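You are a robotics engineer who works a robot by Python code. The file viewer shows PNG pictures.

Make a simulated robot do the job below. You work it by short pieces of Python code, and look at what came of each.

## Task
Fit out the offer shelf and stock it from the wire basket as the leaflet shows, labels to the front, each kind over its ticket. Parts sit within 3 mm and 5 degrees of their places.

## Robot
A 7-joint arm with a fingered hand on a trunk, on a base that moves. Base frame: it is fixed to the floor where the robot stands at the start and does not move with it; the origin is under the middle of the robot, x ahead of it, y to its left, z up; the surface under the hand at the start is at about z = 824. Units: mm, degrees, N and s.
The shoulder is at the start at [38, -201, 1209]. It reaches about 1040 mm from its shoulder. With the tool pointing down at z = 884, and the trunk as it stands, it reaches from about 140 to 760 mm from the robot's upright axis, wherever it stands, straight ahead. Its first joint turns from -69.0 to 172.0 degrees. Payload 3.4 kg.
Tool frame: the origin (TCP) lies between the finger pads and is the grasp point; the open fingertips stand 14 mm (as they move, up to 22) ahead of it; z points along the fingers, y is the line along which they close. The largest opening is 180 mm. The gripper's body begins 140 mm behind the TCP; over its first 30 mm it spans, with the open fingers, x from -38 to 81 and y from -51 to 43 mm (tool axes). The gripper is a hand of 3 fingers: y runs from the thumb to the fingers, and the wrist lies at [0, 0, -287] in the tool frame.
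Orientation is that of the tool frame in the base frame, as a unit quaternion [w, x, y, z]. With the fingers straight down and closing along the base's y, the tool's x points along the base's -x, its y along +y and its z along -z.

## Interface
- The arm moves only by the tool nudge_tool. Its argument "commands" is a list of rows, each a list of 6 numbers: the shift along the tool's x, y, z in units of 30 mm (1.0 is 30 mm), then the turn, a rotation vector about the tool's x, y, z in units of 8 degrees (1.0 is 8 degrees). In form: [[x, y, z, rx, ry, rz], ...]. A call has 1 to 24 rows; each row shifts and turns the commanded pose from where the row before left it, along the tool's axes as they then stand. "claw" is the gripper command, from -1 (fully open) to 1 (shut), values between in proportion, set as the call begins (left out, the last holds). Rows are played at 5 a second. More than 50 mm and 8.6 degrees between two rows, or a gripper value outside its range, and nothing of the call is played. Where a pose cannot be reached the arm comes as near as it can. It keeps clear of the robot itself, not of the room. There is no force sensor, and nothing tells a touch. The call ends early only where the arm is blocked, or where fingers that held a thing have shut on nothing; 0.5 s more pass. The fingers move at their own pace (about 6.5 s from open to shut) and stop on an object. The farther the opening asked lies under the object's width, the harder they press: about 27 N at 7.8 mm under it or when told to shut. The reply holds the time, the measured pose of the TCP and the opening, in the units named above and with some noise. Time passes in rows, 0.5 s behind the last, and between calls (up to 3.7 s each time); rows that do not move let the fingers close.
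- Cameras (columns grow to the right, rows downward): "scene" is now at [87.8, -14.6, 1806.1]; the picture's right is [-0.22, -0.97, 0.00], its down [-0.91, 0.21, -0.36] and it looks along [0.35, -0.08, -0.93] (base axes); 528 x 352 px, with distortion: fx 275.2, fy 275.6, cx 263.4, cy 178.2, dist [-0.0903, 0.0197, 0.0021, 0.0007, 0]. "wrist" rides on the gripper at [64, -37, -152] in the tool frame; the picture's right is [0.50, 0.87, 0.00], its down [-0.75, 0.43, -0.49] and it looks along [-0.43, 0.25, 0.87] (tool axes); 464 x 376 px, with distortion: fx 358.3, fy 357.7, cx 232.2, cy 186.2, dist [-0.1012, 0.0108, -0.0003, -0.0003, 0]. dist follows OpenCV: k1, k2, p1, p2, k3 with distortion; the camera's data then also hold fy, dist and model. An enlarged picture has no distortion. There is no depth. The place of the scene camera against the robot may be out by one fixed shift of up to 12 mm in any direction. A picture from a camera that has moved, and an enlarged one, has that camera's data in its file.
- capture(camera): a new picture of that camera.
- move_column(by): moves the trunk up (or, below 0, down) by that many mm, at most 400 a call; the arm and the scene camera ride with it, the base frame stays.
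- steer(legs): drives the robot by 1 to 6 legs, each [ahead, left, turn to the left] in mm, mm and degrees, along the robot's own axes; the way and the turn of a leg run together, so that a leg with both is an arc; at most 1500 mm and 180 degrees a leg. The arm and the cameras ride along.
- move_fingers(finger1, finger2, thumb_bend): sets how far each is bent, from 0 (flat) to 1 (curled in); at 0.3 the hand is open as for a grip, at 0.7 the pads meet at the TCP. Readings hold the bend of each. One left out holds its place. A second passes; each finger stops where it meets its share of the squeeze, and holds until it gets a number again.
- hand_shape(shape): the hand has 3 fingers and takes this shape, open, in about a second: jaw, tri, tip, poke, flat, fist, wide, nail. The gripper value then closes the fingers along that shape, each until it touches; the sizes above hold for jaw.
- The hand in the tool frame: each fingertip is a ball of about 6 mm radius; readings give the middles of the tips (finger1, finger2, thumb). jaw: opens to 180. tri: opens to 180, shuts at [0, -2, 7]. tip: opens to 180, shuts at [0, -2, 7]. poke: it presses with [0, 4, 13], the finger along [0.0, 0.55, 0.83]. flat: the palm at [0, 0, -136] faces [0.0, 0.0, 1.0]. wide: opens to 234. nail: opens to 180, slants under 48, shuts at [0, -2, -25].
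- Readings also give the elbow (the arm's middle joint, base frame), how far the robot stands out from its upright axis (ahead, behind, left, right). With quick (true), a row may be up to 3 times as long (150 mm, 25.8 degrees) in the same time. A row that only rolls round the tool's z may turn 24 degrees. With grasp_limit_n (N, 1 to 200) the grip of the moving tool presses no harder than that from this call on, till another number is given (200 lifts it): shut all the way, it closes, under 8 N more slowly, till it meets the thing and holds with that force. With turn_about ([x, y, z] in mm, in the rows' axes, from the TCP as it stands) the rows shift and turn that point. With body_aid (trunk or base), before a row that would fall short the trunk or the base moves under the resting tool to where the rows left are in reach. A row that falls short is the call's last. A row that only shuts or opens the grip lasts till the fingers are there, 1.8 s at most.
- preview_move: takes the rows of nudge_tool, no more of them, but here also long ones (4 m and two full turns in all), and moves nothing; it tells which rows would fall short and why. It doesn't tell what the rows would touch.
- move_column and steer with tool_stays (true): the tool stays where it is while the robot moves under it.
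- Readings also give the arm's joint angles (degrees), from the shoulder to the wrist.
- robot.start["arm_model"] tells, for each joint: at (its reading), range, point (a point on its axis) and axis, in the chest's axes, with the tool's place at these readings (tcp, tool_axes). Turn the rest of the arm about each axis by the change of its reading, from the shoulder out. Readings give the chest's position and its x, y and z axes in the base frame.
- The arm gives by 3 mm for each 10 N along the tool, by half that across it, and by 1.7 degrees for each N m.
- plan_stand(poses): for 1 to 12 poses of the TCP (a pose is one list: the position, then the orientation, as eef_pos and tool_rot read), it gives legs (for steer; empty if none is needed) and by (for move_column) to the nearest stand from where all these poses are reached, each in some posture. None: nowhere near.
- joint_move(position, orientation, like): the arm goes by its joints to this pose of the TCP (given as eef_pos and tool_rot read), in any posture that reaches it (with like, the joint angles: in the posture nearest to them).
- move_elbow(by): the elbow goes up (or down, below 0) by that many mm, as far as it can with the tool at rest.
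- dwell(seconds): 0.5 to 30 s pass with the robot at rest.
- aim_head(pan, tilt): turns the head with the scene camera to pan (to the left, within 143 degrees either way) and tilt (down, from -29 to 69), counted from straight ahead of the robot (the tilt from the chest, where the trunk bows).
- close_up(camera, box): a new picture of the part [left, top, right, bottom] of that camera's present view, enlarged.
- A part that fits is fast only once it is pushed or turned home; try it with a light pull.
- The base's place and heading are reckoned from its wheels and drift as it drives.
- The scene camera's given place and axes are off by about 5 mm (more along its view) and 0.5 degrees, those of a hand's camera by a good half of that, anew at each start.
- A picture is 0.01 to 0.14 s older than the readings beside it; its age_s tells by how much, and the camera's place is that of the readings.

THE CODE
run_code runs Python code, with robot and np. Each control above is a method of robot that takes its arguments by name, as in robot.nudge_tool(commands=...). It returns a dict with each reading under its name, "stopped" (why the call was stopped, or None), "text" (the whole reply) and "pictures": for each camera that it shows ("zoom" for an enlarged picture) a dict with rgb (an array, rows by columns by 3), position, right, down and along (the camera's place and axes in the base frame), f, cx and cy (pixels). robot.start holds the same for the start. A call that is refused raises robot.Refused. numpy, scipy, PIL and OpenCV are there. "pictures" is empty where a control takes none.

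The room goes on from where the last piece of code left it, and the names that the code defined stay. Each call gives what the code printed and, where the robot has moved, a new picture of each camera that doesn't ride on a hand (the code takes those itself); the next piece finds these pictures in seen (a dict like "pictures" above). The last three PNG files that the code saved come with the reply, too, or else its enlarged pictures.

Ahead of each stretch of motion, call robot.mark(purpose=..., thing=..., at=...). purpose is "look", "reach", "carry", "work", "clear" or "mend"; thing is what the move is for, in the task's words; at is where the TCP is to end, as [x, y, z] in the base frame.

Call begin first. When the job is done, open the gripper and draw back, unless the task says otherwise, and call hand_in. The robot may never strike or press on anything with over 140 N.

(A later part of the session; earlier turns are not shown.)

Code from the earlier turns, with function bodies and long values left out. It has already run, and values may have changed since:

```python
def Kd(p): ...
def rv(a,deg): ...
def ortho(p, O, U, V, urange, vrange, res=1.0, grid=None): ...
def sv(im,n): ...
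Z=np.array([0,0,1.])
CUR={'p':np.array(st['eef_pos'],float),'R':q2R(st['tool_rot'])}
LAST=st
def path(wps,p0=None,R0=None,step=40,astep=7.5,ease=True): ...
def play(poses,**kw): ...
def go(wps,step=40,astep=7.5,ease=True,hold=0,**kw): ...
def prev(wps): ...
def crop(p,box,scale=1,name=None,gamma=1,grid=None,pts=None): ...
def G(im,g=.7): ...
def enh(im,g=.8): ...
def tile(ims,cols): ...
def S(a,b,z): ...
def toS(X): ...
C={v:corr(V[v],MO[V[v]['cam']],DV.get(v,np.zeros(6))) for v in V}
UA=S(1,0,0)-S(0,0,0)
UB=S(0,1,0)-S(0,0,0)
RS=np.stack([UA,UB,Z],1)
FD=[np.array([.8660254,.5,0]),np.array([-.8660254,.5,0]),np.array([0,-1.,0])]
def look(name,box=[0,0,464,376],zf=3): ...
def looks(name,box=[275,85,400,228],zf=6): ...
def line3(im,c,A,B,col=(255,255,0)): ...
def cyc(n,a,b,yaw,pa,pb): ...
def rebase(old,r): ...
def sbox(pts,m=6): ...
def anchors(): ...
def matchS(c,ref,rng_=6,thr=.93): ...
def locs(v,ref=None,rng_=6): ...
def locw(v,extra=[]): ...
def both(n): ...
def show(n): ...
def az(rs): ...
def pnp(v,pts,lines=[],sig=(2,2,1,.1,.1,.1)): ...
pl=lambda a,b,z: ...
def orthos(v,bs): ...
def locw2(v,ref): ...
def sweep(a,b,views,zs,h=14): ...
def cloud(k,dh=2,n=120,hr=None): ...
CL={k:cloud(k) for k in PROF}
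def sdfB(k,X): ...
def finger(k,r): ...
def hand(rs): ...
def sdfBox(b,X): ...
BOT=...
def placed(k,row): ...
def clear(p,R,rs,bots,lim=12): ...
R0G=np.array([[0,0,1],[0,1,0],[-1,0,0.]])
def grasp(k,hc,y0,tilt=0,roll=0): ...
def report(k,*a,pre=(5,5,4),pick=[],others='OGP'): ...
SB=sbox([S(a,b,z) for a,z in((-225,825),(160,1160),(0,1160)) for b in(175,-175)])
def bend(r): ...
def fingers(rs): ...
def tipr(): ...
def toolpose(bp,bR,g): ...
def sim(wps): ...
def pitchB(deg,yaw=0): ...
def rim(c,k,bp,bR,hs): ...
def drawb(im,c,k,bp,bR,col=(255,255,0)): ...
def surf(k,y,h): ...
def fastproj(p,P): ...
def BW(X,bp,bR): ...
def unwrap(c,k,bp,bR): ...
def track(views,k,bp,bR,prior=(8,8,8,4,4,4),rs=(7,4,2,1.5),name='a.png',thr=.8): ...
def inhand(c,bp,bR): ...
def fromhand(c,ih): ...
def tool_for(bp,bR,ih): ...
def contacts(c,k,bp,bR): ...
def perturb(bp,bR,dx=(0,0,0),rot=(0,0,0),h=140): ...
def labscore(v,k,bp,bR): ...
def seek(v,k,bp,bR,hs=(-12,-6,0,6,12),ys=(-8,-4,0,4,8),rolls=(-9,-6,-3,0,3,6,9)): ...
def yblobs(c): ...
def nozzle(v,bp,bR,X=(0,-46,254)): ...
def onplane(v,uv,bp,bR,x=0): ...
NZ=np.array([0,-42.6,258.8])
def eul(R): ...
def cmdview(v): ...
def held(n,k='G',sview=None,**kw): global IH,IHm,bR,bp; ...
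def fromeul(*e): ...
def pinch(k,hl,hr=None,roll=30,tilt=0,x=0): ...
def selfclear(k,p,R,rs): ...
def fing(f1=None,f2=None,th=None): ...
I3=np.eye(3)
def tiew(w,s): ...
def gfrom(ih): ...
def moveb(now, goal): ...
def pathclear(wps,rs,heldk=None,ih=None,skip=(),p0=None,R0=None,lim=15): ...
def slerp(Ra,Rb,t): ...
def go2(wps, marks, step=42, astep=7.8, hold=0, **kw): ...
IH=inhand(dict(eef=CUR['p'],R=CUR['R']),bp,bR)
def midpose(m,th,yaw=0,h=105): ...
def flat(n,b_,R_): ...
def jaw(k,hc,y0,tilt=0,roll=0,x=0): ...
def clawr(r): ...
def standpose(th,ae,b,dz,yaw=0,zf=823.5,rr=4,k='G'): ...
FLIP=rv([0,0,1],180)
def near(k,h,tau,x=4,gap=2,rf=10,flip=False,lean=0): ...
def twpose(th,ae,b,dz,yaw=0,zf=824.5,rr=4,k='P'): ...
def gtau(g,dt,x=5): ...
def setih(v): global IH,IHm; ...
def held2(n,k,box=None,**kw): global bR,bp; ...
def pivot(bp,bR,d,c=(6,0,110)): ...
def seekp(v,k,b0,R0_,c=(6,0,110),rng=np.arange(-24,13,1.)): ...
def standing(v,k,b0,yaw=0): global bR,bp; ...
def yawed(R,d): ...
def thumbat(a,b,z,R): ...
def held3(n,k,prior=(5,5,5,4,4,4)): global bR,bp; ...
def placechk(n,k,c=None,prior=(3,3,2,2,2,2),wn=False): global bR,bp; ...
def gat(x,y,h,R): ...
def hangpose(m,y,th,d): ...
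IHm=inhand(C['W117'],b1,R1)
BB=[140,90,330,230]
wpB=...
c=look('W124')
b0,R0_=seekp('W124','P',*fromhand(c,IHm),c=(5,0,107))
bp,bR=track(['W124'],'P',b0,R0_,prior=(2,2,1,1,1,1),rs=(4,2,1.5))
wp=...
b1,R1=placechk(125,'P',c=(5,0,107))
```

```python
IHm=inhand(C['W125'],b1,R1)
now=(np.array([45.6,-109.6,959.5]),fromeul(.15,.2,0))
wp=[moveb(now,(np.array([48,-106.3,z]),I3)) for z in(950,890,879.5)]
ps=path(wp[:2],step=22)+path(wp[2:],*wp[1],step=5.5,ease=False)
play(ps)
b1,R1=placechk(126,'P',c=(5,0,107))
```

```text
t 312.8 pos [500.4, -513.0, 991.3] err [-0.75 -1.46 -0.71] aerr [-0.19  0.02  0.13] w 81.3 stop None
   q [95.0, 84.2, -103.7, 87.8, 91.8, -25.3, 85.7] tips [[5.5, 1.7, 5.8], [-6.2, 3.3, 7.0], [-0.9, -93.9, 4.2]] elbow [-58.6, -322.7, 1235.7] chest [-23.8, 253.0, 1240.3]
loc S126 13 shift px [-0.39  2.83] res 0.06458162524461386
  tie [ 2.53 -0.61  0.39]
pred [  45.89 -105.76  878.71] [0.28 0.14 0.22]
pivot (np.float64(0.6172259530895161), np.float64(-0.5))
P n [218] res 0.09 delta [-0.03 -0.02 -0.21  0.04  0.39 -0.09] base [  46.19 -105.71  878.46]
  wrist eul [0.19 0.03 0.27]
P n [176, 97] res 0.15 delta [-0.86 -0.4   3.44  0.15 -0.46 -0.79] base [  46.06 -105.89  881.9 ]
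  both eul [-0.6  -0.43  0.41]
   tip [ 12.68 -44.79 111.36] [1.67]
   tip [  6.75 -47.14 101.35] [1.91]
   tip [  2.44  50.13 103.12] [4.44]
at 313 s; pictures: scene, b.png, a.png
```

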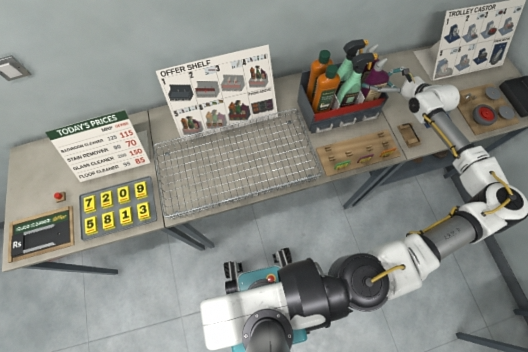

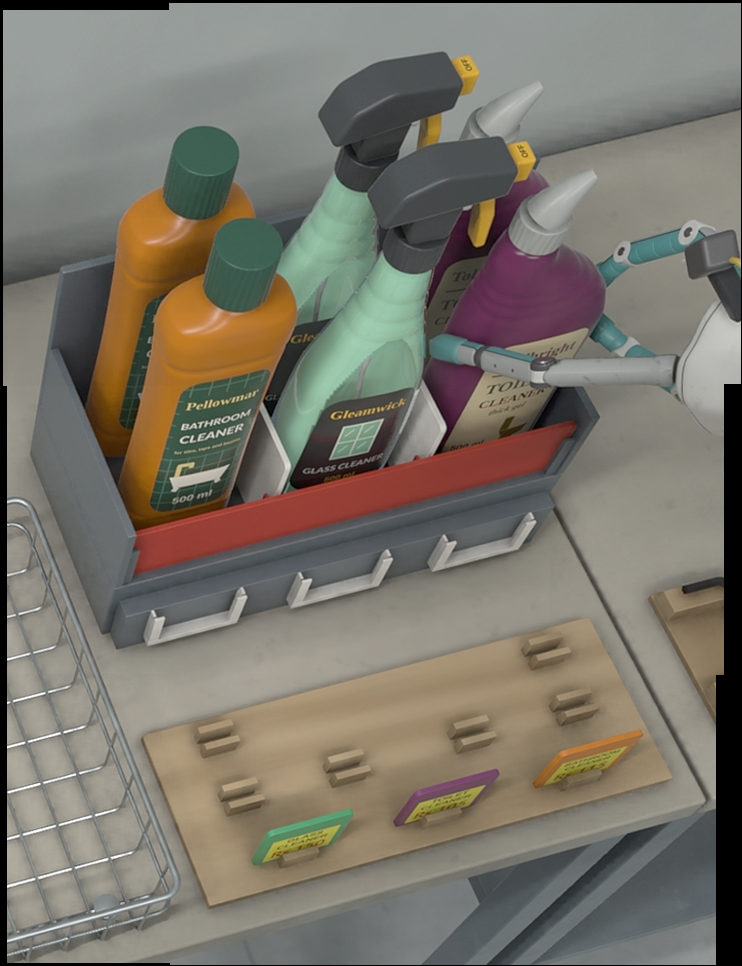

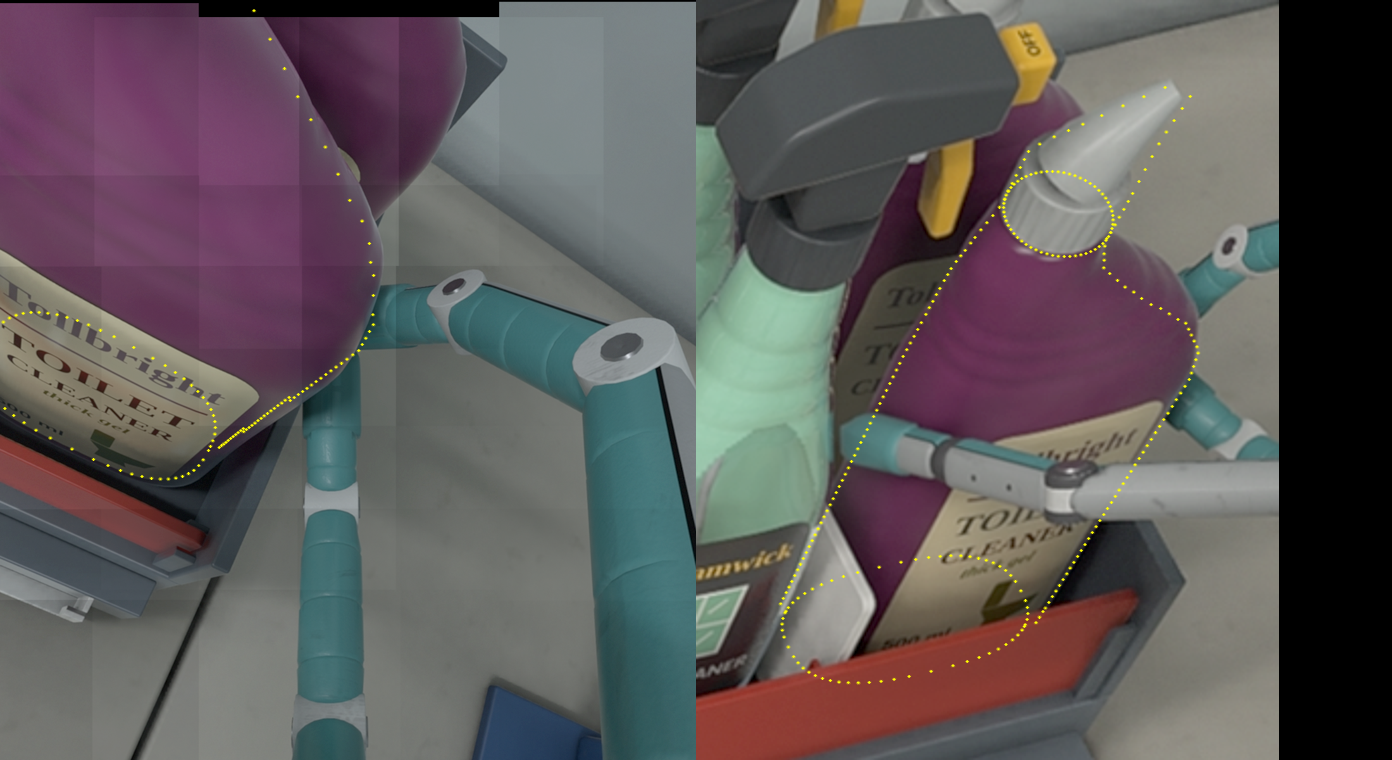

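```python
IHm=inhand(C['W126'],b1,R1)
go([(CUR['p']+UA*1.5-Z*.7-UB*.3,None)],ease=False)
p0=toS(CUR['p']);Rc=CUR['R']
robot.mark(purpose='clear',thing='toilet cleaner bottle',at=S(*(p0+[-60,0,35])).round(0).tolist())
fing(f1=22,f2=22,th=100)
b1,R1=placechk(127,'P',c=(5,0,107));contacts(C['W127'],'P',b1,R1)
standing('S126','G',[50,-1,881]);standing('S127','G',[50,-1,881]);standing('S127','O',[48,106,881]);standing('S127','P',[47,-106,881])
```

```text
t 313.5 pos [502.1, -514.7, 992.2] err [-0.49 -2.64  0.89] aerr [-0.09  0.01  0.18] w 81.3 stop None
   q [94.9, 84.0, -103.6, 87.5, 92.1, -25.3, 85.4] tips [[5.5, 1.7, 5.8], [-6.2, 3.3, 7.0], [-0.9, -93.9, 4.2]] elbow [-60.8, -322.5, 1233.4] chest [-24.0, 253.1, 1240.3]
t 315.5 pos [502.1, -512.2, 994.3] err [-0.49 -0.14  2.99] aerr [-0.   -0.25  0.24] w 98.5 stop None
   q [94.8, 84.1, -103.5, 87.6, 92.3, -25.1, 85.3] tips [[21.2, 12.0, 6.7], [-21.5, 11.9, 7.7], [0.3, -99.0, 5.8]] elbow [-59.0, -320.6, 1236.2] chest [-25.0, 255.4, 1240.6]
   r [24.36 24.57 99.  ]
loc S127 13 shift px [-0.29  3.06] res 0.060723366548245394
  tie [ 2.59 -0.6   0.5 ]
pred [  46.84 -104.24  880.71] [ 0.24 -0.19  0.49]
pivot (np.float64(0.623091303565585), np.float64(0.0))
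P n [214] res 0.09 delta [ 0.99 -1.86 -1.96 -0.49  0.33 -2.1 ] base [  47.33 -106.87  878.76]
  wrist eul [-1.86  0.13 -0.  ]
P n [101, 118] res 0.17 delta [-0.25 -0.36  2.46  0.17 -1.   -1.04] base [  48.66 -106.98  881.23]
  both eul [-2.9  -0.86  0.21]
   tip [ 23.98 -51.55 126.24] [13.79]
   tip [ -0.68 -54.99  91.54] [9.28]
   tip [  0.29  57.08 106.29] [11.23]
   tip [ 22.16 -52.47 128.93] [13.64]
   tip [ -1.95 -55.35  93.79] [9.67]
   tip [  0.8   56.64 108.97] [10.83]
  nozzle S126 d 4.6 area 211 [521.52 159.45]
G n [150] res 0.15 delta [-0.01 -1.23  0.    0.   -0.   -2.47] base [ 49.99  -2.23 881.  ]
   yaw [-2.47 -0.    0.  ]
  nozzle S127 d 4.6 area 214 [521.74 159.62]
G n [150] res 0.15 delta [ 0.03 -1.26  0.    0.   -0.   -2.49] base [ 50.03  -2.26 881.  ]
   yaw [-2.49 -0.    0.  ]
O n [244] res 0.14 delta [ 0.63  0.77 -0.    0.   -0.   -1.57] base [ 48.63 106.77 881.  ]
   yaw [-1.57 -0.    0.  ]
P n [136] res 0.10 delta [ 0.95 -0.56 -0.    0.   -0.   -1.68] base [  47.95 -106.56  881.  ]
   yaw [-1.68 -0.    0.  ]
at 316 s; pictures: scene, b.png, a.png
```

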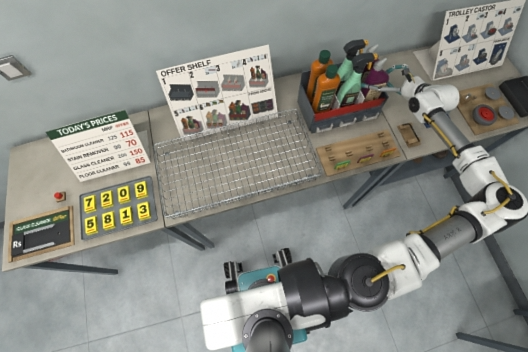

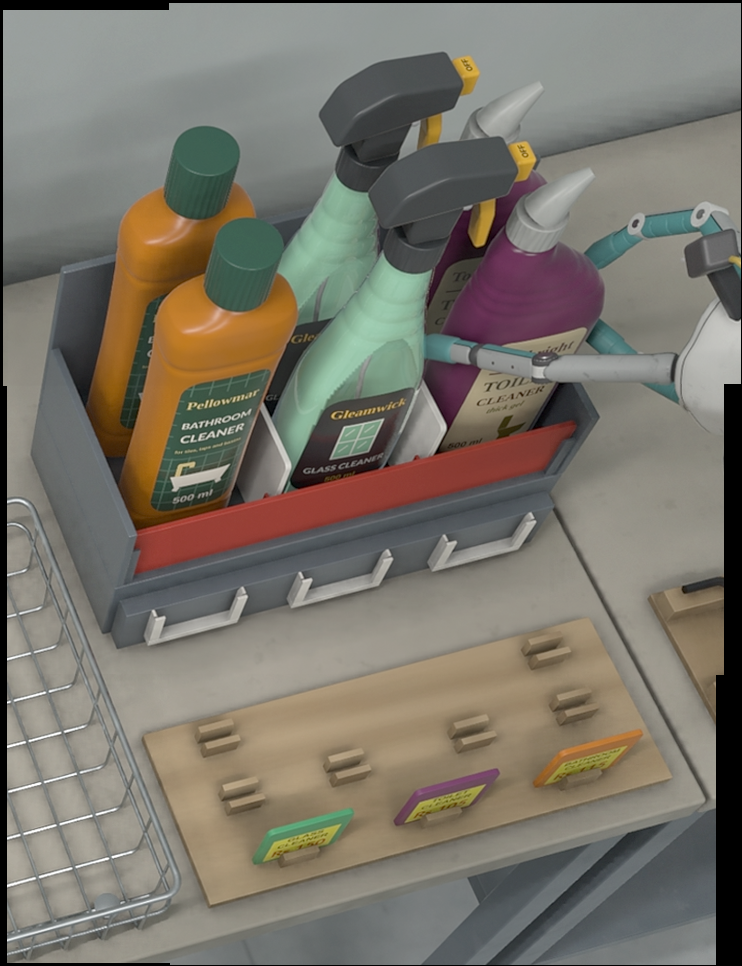

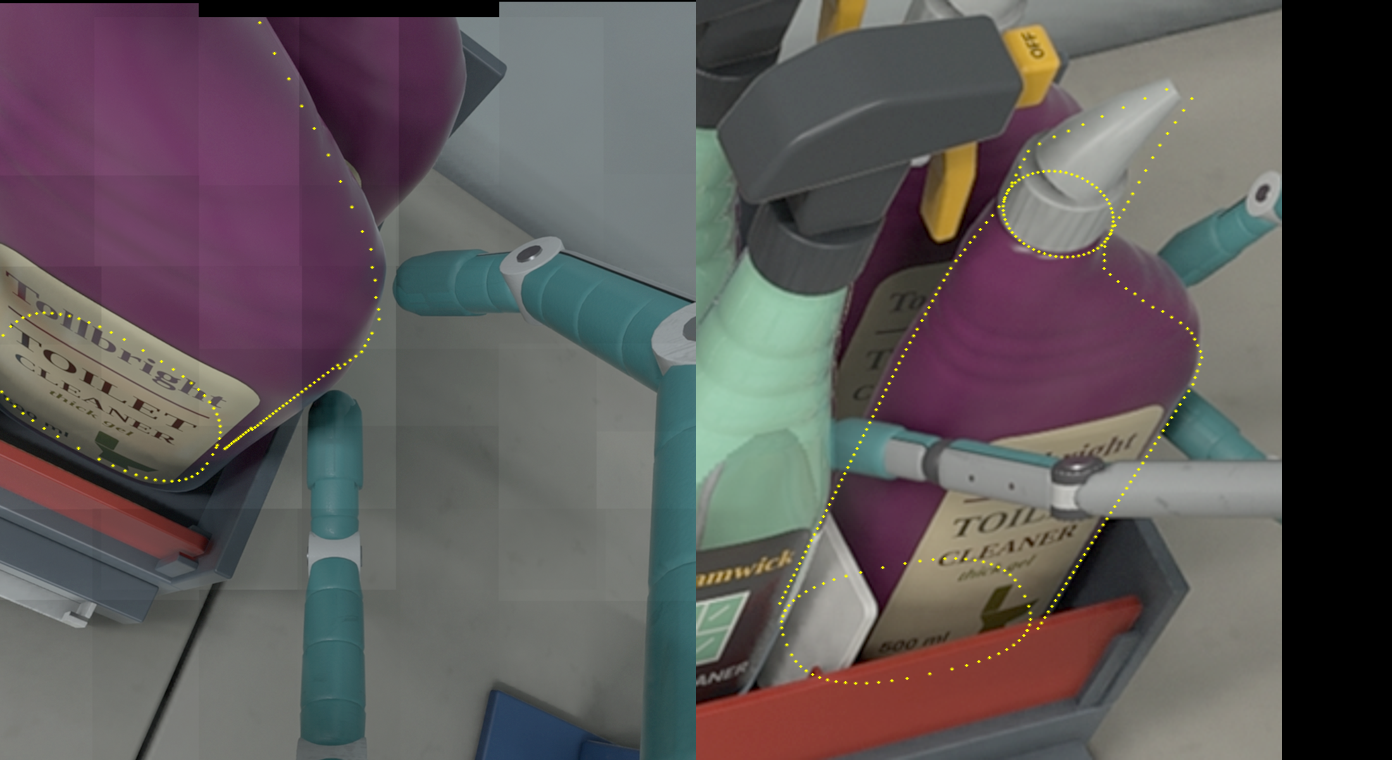

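```python
LA,LB,LC=S(255.7,690.9,1084.6),S(256.8,268.8,1083),S(178.1,686,938.4)
U=-UB;Vv=LC-LA;Vv-=U*(Vv@U);Vv/=np.linalg.norm(Vv)
ims=[enh(ortho(C[v],LA,U,Vv,(300,420),(185,285),7)) for v in('W86','B2')]
sv(tile(ims,2),'a.png')
```

```text
at 316 s; pictures: a.png
```

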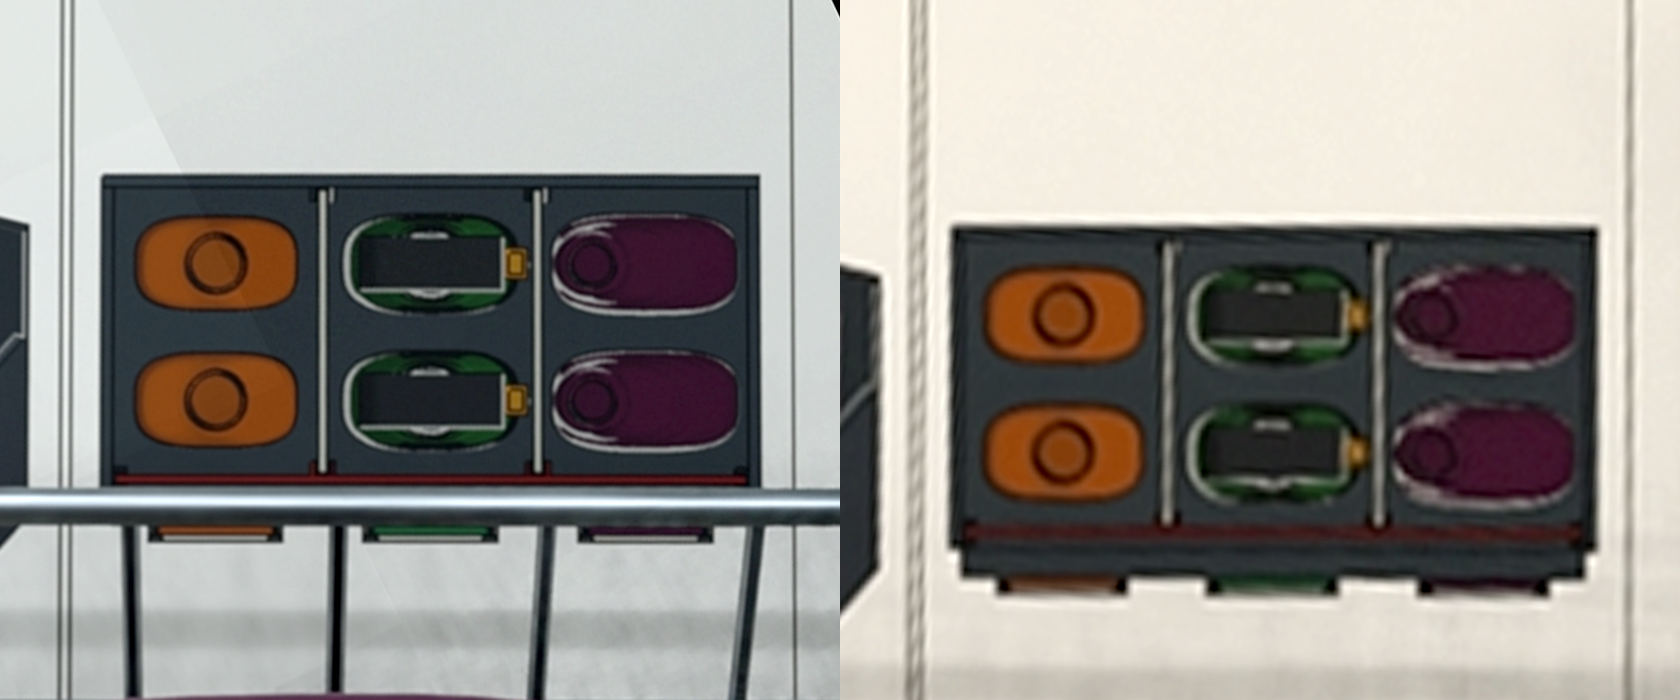

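```python
for v in('W118','W116','W106'):
    b_,R_=track([v],'G',np.array([50,-2,880.]),rv(Z,-2.4),prior=(8,8,3,1e-4,1e-4,6),name=None);print(v,eul(R_))
ims=[]
for v,box in(('W118',[560,760,1200,1200]),('W106',[700,0,1340,640])):
    q=crop(C[v],box,1.4);im=G(q['rgb']).copy()
    for s in(1,-1):
        for d in(-2,2): line3(im,q,S(14,s*53.2+d,953.3),S(100,s*53.2+d,953.3),(0,255,255))
    for a in(6,10): line3(im,q,S(a,-60,927),S(a,150,927),(0,255,0))
    ims.append(im)
sv(tile(ims,2),'a.png')
```

```text
G n [112] res 0.15 delta [-0.09 -1.97 -2.62 -0.   -0.   -0.02] base [ 49.91  -3.97 877.38]
W118 [-2.42 -0.   -0.  ]
G n [88] res 0.15 delta [-0.45 -0.33 -1.87 -0.   -0.    0.46] base [ 49.55  -2.33 878.13]
W116 [-1.94 -0.   -0.  ]
G n [122] res 0.09 delta [ 1.51  0.88  0.54 -0.   -0.    0.8 ] base [ 51.51  -1.12 880.54]
W106 [-1.6 -0.  -0. ]
at 316 s; pictures: a.png
```

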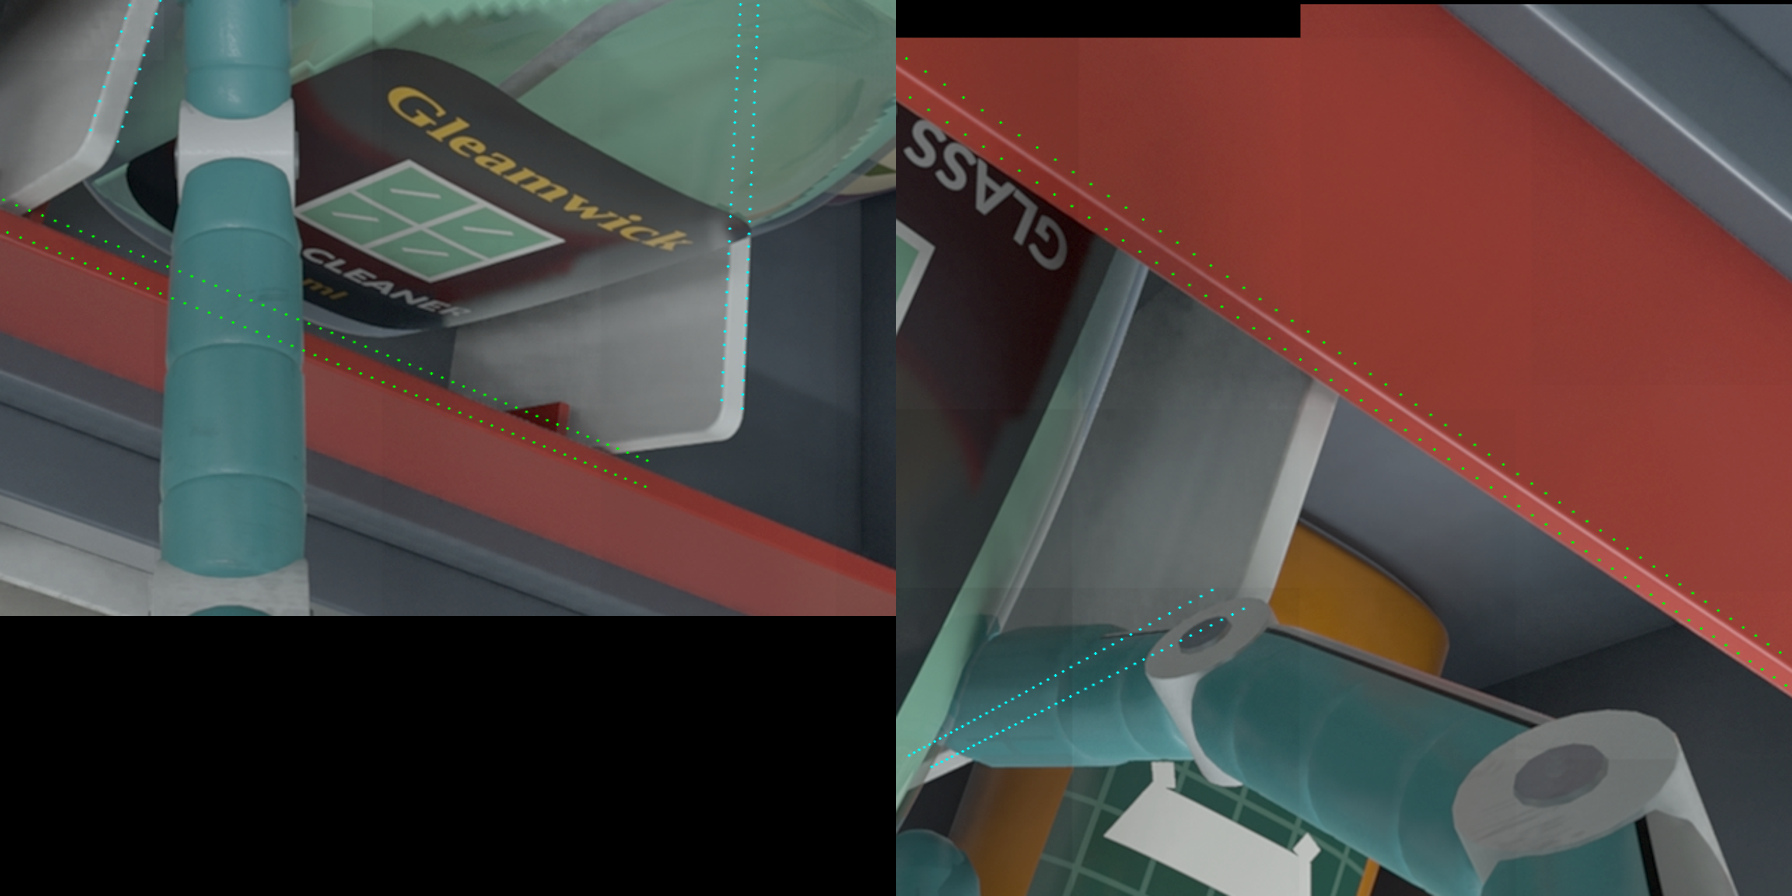

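```python
BOT['P1']=('P',np.array([45.3,-106.2,880.]),rv(Z,-1.7))
pt=CUR['p']+UA*8+UB*1.8-Z*12
pathclear([(pt,None)],[24,24,99],lim=20)
robot.mark(purpose='mend',thing='glass cleaner bottle',at=pt.round(0).tolist())
play([(CUR['p']+UA*7-Z*2,CUR['R']),(CUR['p']+UA*8+UB*1-Z*7,CUR['R']),(pt,CUR['R'])])
def rowchk(n):
    s='S%d'%n;looks(s,SB);locs(s);sv(G(C[s]['rgb']),'b.png');standing(s,'G',[50,-1,881],-2);standing(s,'P',[47,-106,881])
    r=LAST;print([toS(np.array(r['eef_pos'])+CUR['R']@np.array(t))+[2.5,-.6,.4] for t in r['fingertips']])
rowchk(128)
```

```text
2 steps {'P1': (-1.4, 205, 1), 'G2': (-0.9, 201, 1), 'divR': (12.9, 200, 1), 'wallR': (13.0, 101, 1), 'P2': (18.6, 0, 1)}
t 316.5 pos [510.8, -510.0, 981.4] err [0.03 1.48 2.09] aerr [-0.   -0.25  0.24] w 98.5 stop None
   q [93.5, 82.6, -103.8, 86.2, 92.4, -23.4, 85.6] tips [[21.2, 12.0, 6.7], [-21.5, 11.9, 7.7], [0.3, -99.0, 5.8]] elbow [-49.1, -323.3, 1233.5] chest [-25.0, 255.4, 1240.6]
loc S128 13 shift px [-0.29  3.06] res 0.07772431708815475
  nozzle S128 d 4.2 area 214 [521.78 159.54]
G n [150] res 0.15 delta [ 0.02 -1.33  0.    0.   -0.   -0.5 ] base [ 50.02  -2.33 881.  ]
   yaw [-2.5 -0.   0. ]
P n [134] res 0.09 delta [ 0.91 -0.62 -0.    0.   -0.   -1.75] base [  47.91 -106.62  881.  ]
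   yaw [-1.75 -0.    0.  ]
[array([  78.04, -156.53,  995.3 ]), array([  53.62, -158.44,  960.3 ]), array([ 60.93, -46.66, 975.45])]
at 317 s; pictures: scene, b.png
```

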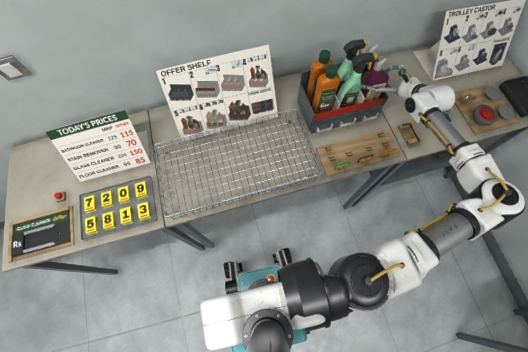

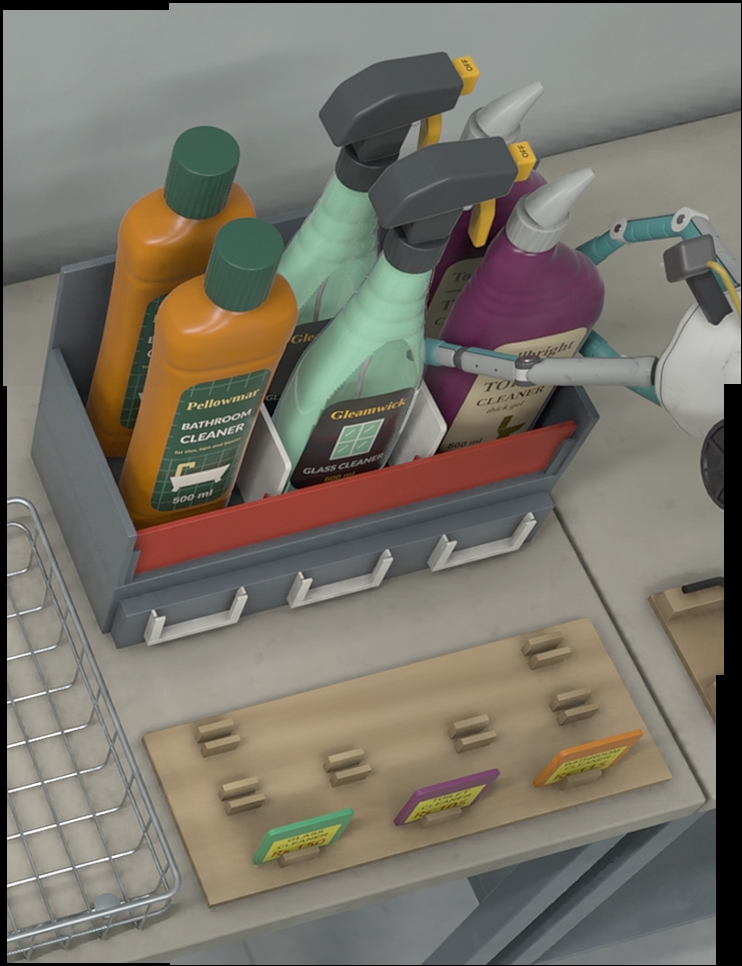

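```python
fing(f1=33,f2=33)
pt=CUR['p']+UB*3.5-Z*5
play([(pt,CUR['R'])])
rowchk(129)
```

```text
t 317.4 pos [510.9, -509.7, 981.4] err [0.13 1.78 2.09] aerr [-0.   -0.25  0.24] w 105.8 stop None
   q [93.4, 82.6, -103.8, 86.2, 92.4, -23.4, 85.6] tips [[30.7, 16.9, 7.1], [-31.0, 17.3, 7.9], [0.3, -99.0, 5.8]] elbow [-49.1, -323.3, 1233.5] chest [-25.0, 255.4, 1240.6]
   r [35.04 35.5  99.  ]
t 318.2 pos [510.7, -507.5, 977.0] err [-0.6   0.52  2.69] aerr [ 0.04 -0.35  0.14] w 104.8 stop None
   q [92.9, 82.5, -104.1, 86.6, 91.3, -22.5, 86.8] tips [[30.7, 16.9, 7.1], [-31.0, 17.3, 7.9], [0.7, -97.8, 6.7]] elbow [-48.5, -322.6, 1235.8] chest [-25.1, 255.2, 1240.6]
loc S129 13 shift px [-0.39  2.82] res 0.05071372031670762
  nozzle S129 d 4.0 area 212 [521.21 159.47]
G n [150] res 0.14 delta [-0.02 -1.25  0.    0.   -0.   -0.48] base [ 49.98  -2.25 881.  ]
   yaw [-2.48 -0.    0.  ]
P n [128] res 0.10 delta [ 0.92 -0.55 -0.   -0.   -0.   -1.64] base [  47.92 -106.55  881.  ]
   yaw [-1.64 -0.   -0.  ]
[array([  83.68, -158.51,  998.47]), array([  47.9 , -161.82,  948.31]), array([ 61.46, -45.37, 970.88])]
at 318 s; pictures: scene, b.png
```

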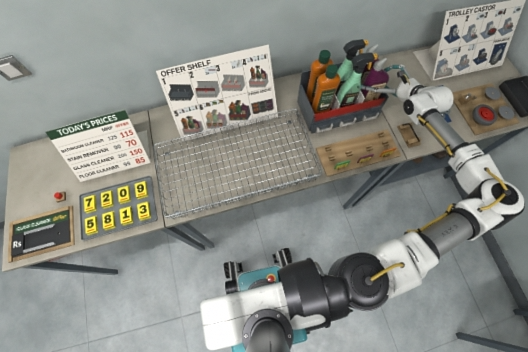

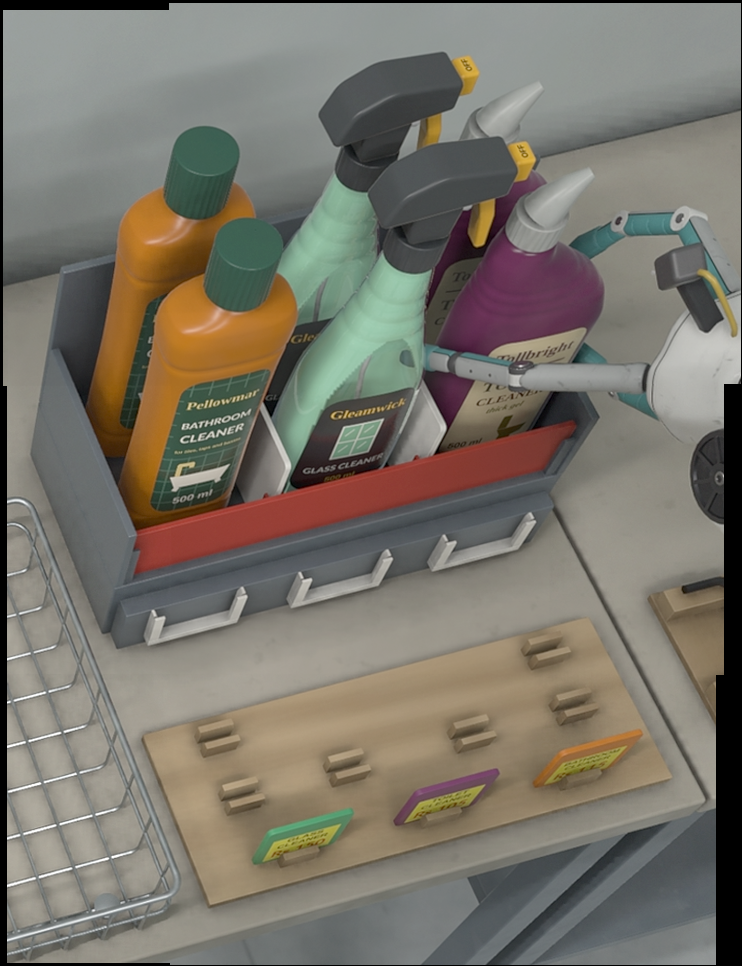

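```python
play([(CUR['p']+UB*3,CUR['R'])])
rowchk(130)
b_,R_=track(['S130'],'G',np.array([50,-1,881.]),rv(Z,-2),prior=(8,8,1e-4,3,1e-4,6),kp=[('S130',NZ,nozzle('S130',np.array([50,-1,881.]),I3,NZ))],name=None);print(eul(R_))
```

```text
t 319.1 pos [511.8, -505.0, 977.1] err [0.05 0.05 2.79] aerr [ 0.04 -0.35  0.39] w 109.0 stop None
   q [92.8, 82.6, -104.3, 87.4, 89.7, -22.3, 88.5] tips [[30.7, 16.9, 7.1], [-30.6, 17.9, 7.1], [-0.2, -101.9, 5.5]] elbow [-51.0, -322.8, 1229.9] chest [-25.2, 255.1, 1240.6]
loc S130 13 shift px [-0.39  2.82] res 0.06477994388183106
  nozzle S130 d 3.7 area 213 [509.17 165.66]
G n [148] res 0.13 delta [-1.23  6.36  0.    0.   -0.   -2.57] base [ 48.77   5.36 881.  ]
   yaw [-4.57 -0.    0.  ]
P n [122] res 0.09 delta [ 0.95 -0.51 -0.   -0.   -0.   -1.63] base [  47.95 -106.51  881.  ]
   yaw [-1.63 -0.   -0.  ]
[array([  84.39, -155.88,  998.57]), array([  48.22, -159.77,  949.22]), array([ 60.52, -38.69, 970.83])]
  nozzle S130 d 4.2 area 213 [509.17 165.66]
G n [145] res 0.13 delta [-1.22  6.24  0.    0.23 -0.   -2.6 ] base [ 48.79   5.59 881.  ]
[-4.6   0.01  0.23]
at 319 s; pictures: scene, b.png
```

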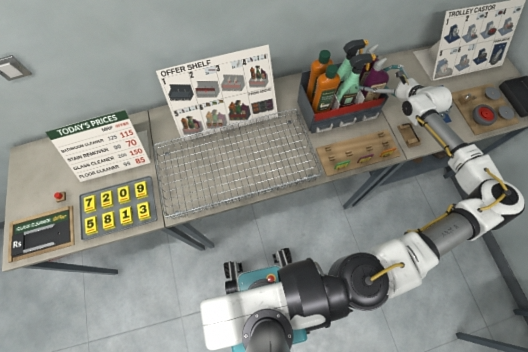

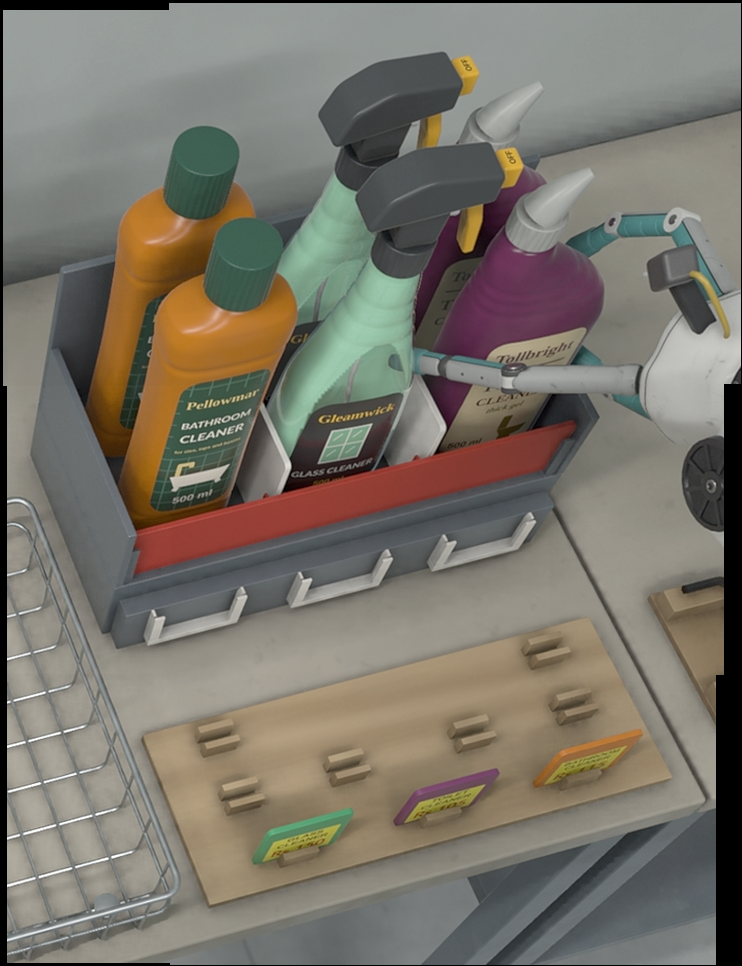

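```python
TIE=np.array([2.3,-.65,.3])
BOT['G2']=('G',np.array([48.8,5.4,880.])-TIE,rv(Z,-4.6));BOT['P1']=('P',np.array([47.8,-106.6,880.])-TIE,rv(Z,-1.7));BOT['O1']=('O',np.array([48.1,106.8,880.])-TIE,rv(Z,-1.6))
p0=toS(CUR['p']);Rc=CUR['R']
ret=[(S(*(p0+[0,-6,3])),Rc),(S(*(p0+[-6,-7,18])),Rc),(S(*(p0+[-35,-7,32])),Rc),(S(*(p0+[-85,-7,45])),Rc)]
pathclear(ret[1:],[35,35,101],lim=20,p0=ret[0][0],R0=Rc)
Rp=RS@rv([0,1,0],60)@R0G@FLIP@rv(Z,-30);print(RS.T@Rp@FD[0],RS.T@Rp[:,2])
F1=FD[0]*96+Z*7.3
def f1at(x): return S(*(np.array(x,float)-TIE))-Rp@F1,Rp
app=[f1at((-10,58,990)),f1at((25,58,984)),f1at((52,58,975))]
print([toS(p) for p,_ in app])
mid=[(S(-60,-60,1000),slerp(Rc,Rp,.5))]
pathclear(mid+app[:1],[35,35,101],lim=30,p0=ret[-1][0],R0=Rc)
pathclear(mid+app[:1],[96,16,16],lim=30,p0=ret[-1][0],R0=Rc)
pathclear(app[1:],[96,16,16],lim=30,p0=app[0][0],R0=Rp)
sim(ret+mid+app)
```

```text
9 steps {'P1': (2.0, 204, 0), 'G2': (5.7, 200, 0), 'wallR': (14.5, 100, 0)}
[ 0.87 -0.    0.5 ] [ 0.5  -0.   -0.87]
[array([-99.09,  58.65, 948.02]), array([-64.09,  58.65, 942.02]), array([-37.09,  58.65, 933.02])]
20 steps {}
20 steps {'P1': (6.8, 0, 7), 'G2': (19.8, 0, 14)}
6 steps {'O1': (5.2, 2, 5), 'G2': (4.2, 1, 5), 'divL': (15.7, 0, 5)}
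0          [  93.   82. -104.   85.   92.  -23.   86.] err 0.0 worst 0.0 elbow [-520.  -51. 1230.]
1          [  94.   83. -103.   87.   92.  -25.   86.] err 0.0 worst 0.0 elbow [-529.  -52. 1232.]
2          [  96.   88. -103.   92.   90.  -27.   88.] err 0.0 worst 0.0 elbow [-561.  -56. 1232.]
3          [  97.   96. -102.  100.   88.  -30.   87.] err 0.0 worst 0.0 elbow [-613.  -55. 1230.]
4          [ 97.  97. -99. 113.  77. -45.  91.] err 0.0 worst 0.0 elbow [-619.  -55. 1230.]
5          [  93.   92. -102.  128.   64.  -57.  100.] err 0.0 worst 0.0 elbow [-591.  -56. 1230.]
6          [  93.   87. -102.  123.   64.  -56.  100.] err 0.0 worst 0.0 elbow [-555.  -55. 1230.]
7          [  92.   83. -103.  118.   64.  -55.  100.] err 0.0 worst 0.0 elbow [-528.  -52. 1230.]
at 319 s; pictures: none, as the robot has not moved
```

```python
robot.mark(purpose='clear',thing='toilet cleaner bottle',at=ret[-1][0].round(0).tolist())
play([ret[0]]+path(ret[1:],*ret[0],step=22))
robot.mark(purpose='mend',thing='glass cleaner bottle',at=app[-1][0].round(0).tolist())
go(mid+app[:1],step=36,astep=7)
fing(f1=96,f2=16,th=16)
rowchk(131);c=look('W131');tiew('W131','S131');sv(G(c['rgb']),'a.png')
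```

```text
t 320.9 pos [426.1, -498.6, 1020.5] err [-0.56  0.61  1.19] aerr [-0.01 -0.35  0.24] w 112.4 stop None
   q [94.2, 96.4, -98.4, 100.4, 88.8, -29.6, 87.1] tips [[30.7, 16.9, 7.1], [-30.9, 16.7, 6.6], [0.3, -106.0, 2.4]] elbow [-140.5, -312.3, 1233.3] chest [-25.3, 255.4, 1240.5]
t 323.9 pos [387.0, -283.7, 948.9] err [0.11 1.47 0.88] aerr [ 0.05 -0.46 -0.06] w 112.4 stop None
   q [90.8, 93.2, -99.6, 129.3, 63.4, -57.0, 100.4] tips [[30.7, 16.9, 7.1], [-30.9, 16.7, 6.6], [0.3, -106.0, 2.4]] elbow [-119.2, -317.0, 1235.1] chest [-25.4, 256.1, 1239.7]
t 325.2 pos [385.2, -284.2, 948.5] err [-1.69  0.97  0.48] aerr [ 0.05 -0.46 -0.06] w 88.6 stop None
   q [90.8, 93.3, -99.5, 129.4, 63.4, -57.0, 100.4] tips [[75.9, 43.2, 9.4], [-16.2, 8.8, 6.7], [-0.4, -27.4, 11.6]] elbow [-122.7, -317.0, 1234.8] chest [-25.4, 256.1, 1239.7]
   r [87.33 18.43 27.4 ]
loc S131 8 shift px [-0.58  2.54] res 0.08015545832313364
  nozzle S131 d 3.9 area 219 [510.59 165.51]
G n [91] res 0.20 delta [-1.55  6.47  0.    0.   -0.   -2.36] base [ 48.45   5.47 881.  ]
   yaw [-4.36 -0.    0.  ]
P n [209] res 0.09 delta [ 0.75 -0.5  -0.    0.   -0.   -1.68] base [  47.75 -106.5   881.  ]
   yaw [-1.68 -0.    0.  ]
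[array([-18.08,  59.29, 984.43]), array([-103.4 ,   43.04,  938.28]), array([-104.77,   82.29,  931.83])]
  tie [ 1.93 -1.17 -0.03]
at 325 s; pictures: scene, b.png, a.png
```

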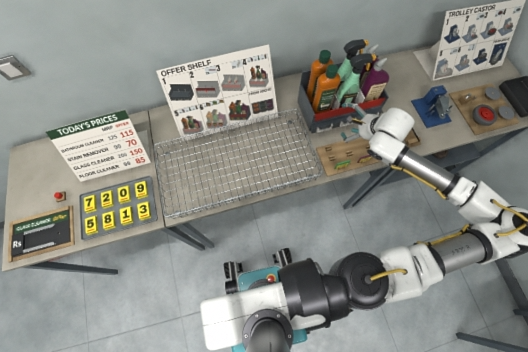

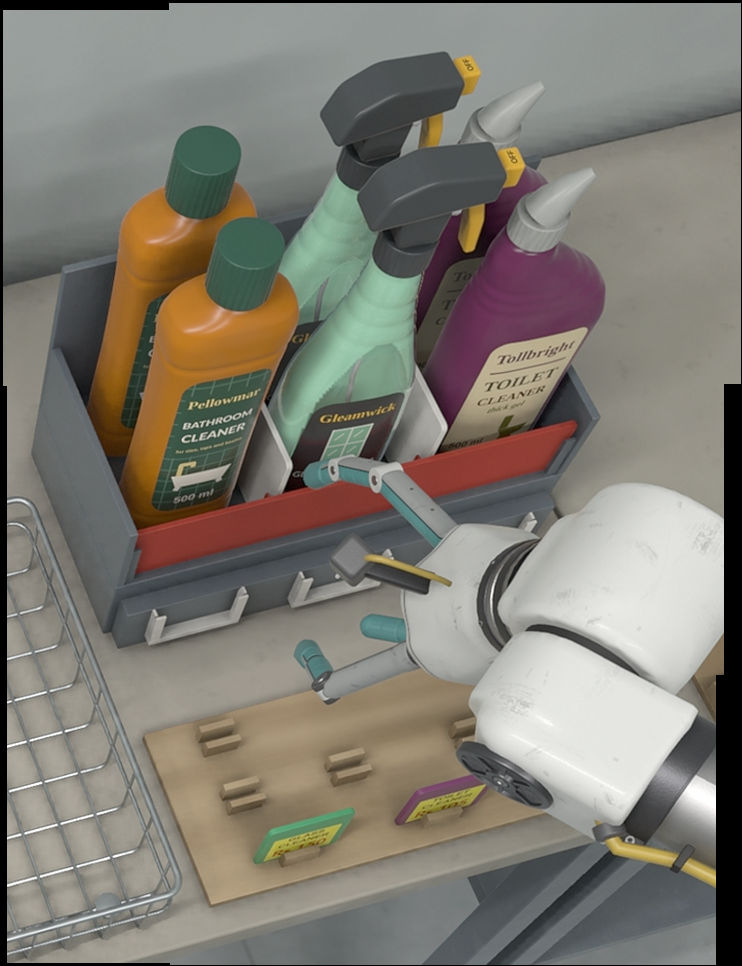

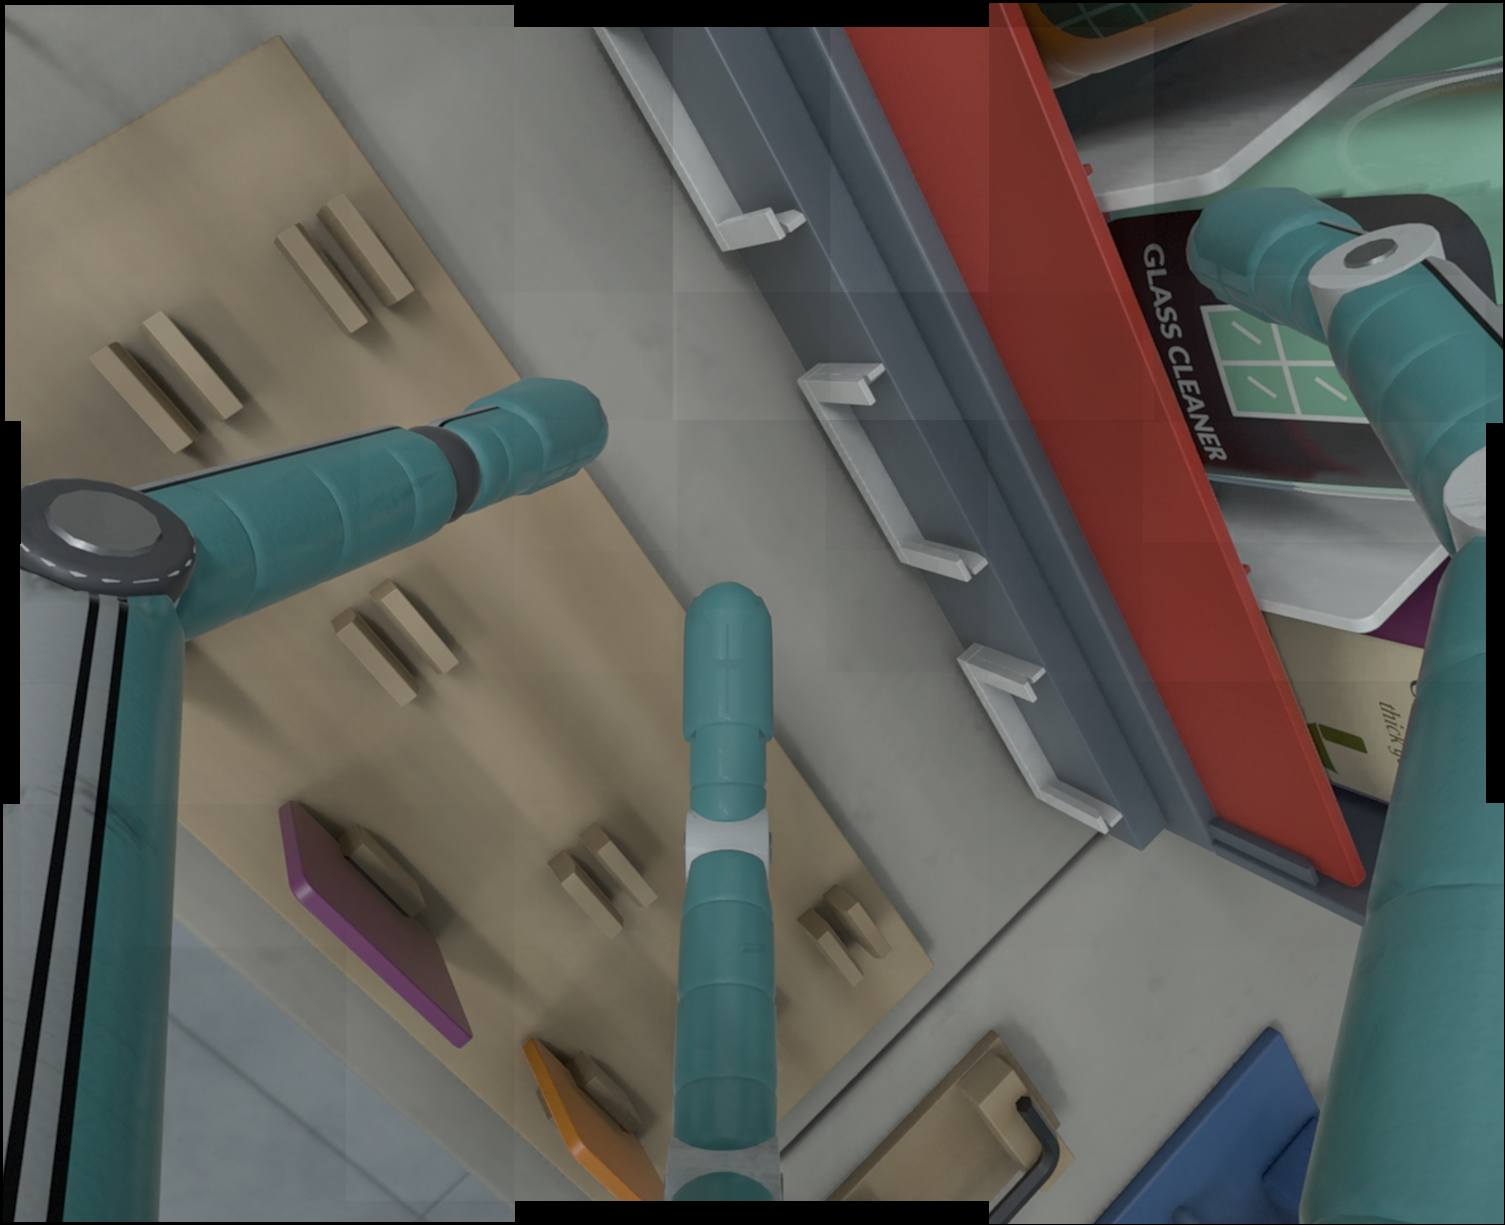

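```python
go([f1at((25,57,983)),f1at((55,56,971))],step=20)
rowchk(132);c=look('W132');tiew('W132','S132');sv(G(c['rgb']),'a.png')
b_,R_=track(['W132'],'G',np.array([48.5,5.4,880.]),rv(Z,-4.4),prior=(8,8,3,1e-4,1e-4,6),name=None);print(eul(R_));contacts(C['W132'],'G',b_,R_)
```

```text
t 326.9 pos [449.6, -295.6, 930.4] err [-1.26  1.31  1.38] aerr [-0.26 -0.03 -0.07] w 91.8 stop None
   q [93.7, 83.2, -104.5, 118.6, 63.8, -54.5, 100.7] tips [[84.0, 50.0, 6.5], [-16.2, 8.8, 6.7], [0.4, -17.7, 6.5]] elbow [-54.7, -321.9, 1232.6] chest [-25.0, 256.1, 1240.1]
loc S132 6 shift px [-0.41  2.43] res 0.0936817337027378
  nozzle S132 d 3.7 area 219 [510.85 165.98]
G n [53] res 0.28 delta [-1.28  5.75  0.    0.   -0.   -3.83] base [ 48.72   4.75 881.  ]
   yaw [-5.83 -0.    0.  ]
P n [169] res 0.09 delta [ 0.73 -0.56 -0.    0.   -0.   -1.55] base [  47.73 -106.56  881.  ]
   yaw [-1.55 -0.    0.  ]
[array([ 54.87,  55.86, 974.04]), array([-38.02,  41.44, 920.18]), array([-37.14,  72.69, 920.92])]
  tie [ 1.73 -0.81  0.34]
G n [154] res 0.14 delta [-0.29  0.45 -0.21  0.   -0.    0.24] base [ 48.21   5.85 879.79]
[-4.16 -0.    0.  ]
   tip [ 1.4  50.57 94.5 ] [8.61]
   tip [-90.12  29.13  40.62] [67.04]
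   tip [-91.55  60.36  41.23] [76.92]
at 327 s; pictures: scene, b.png, a.png
```

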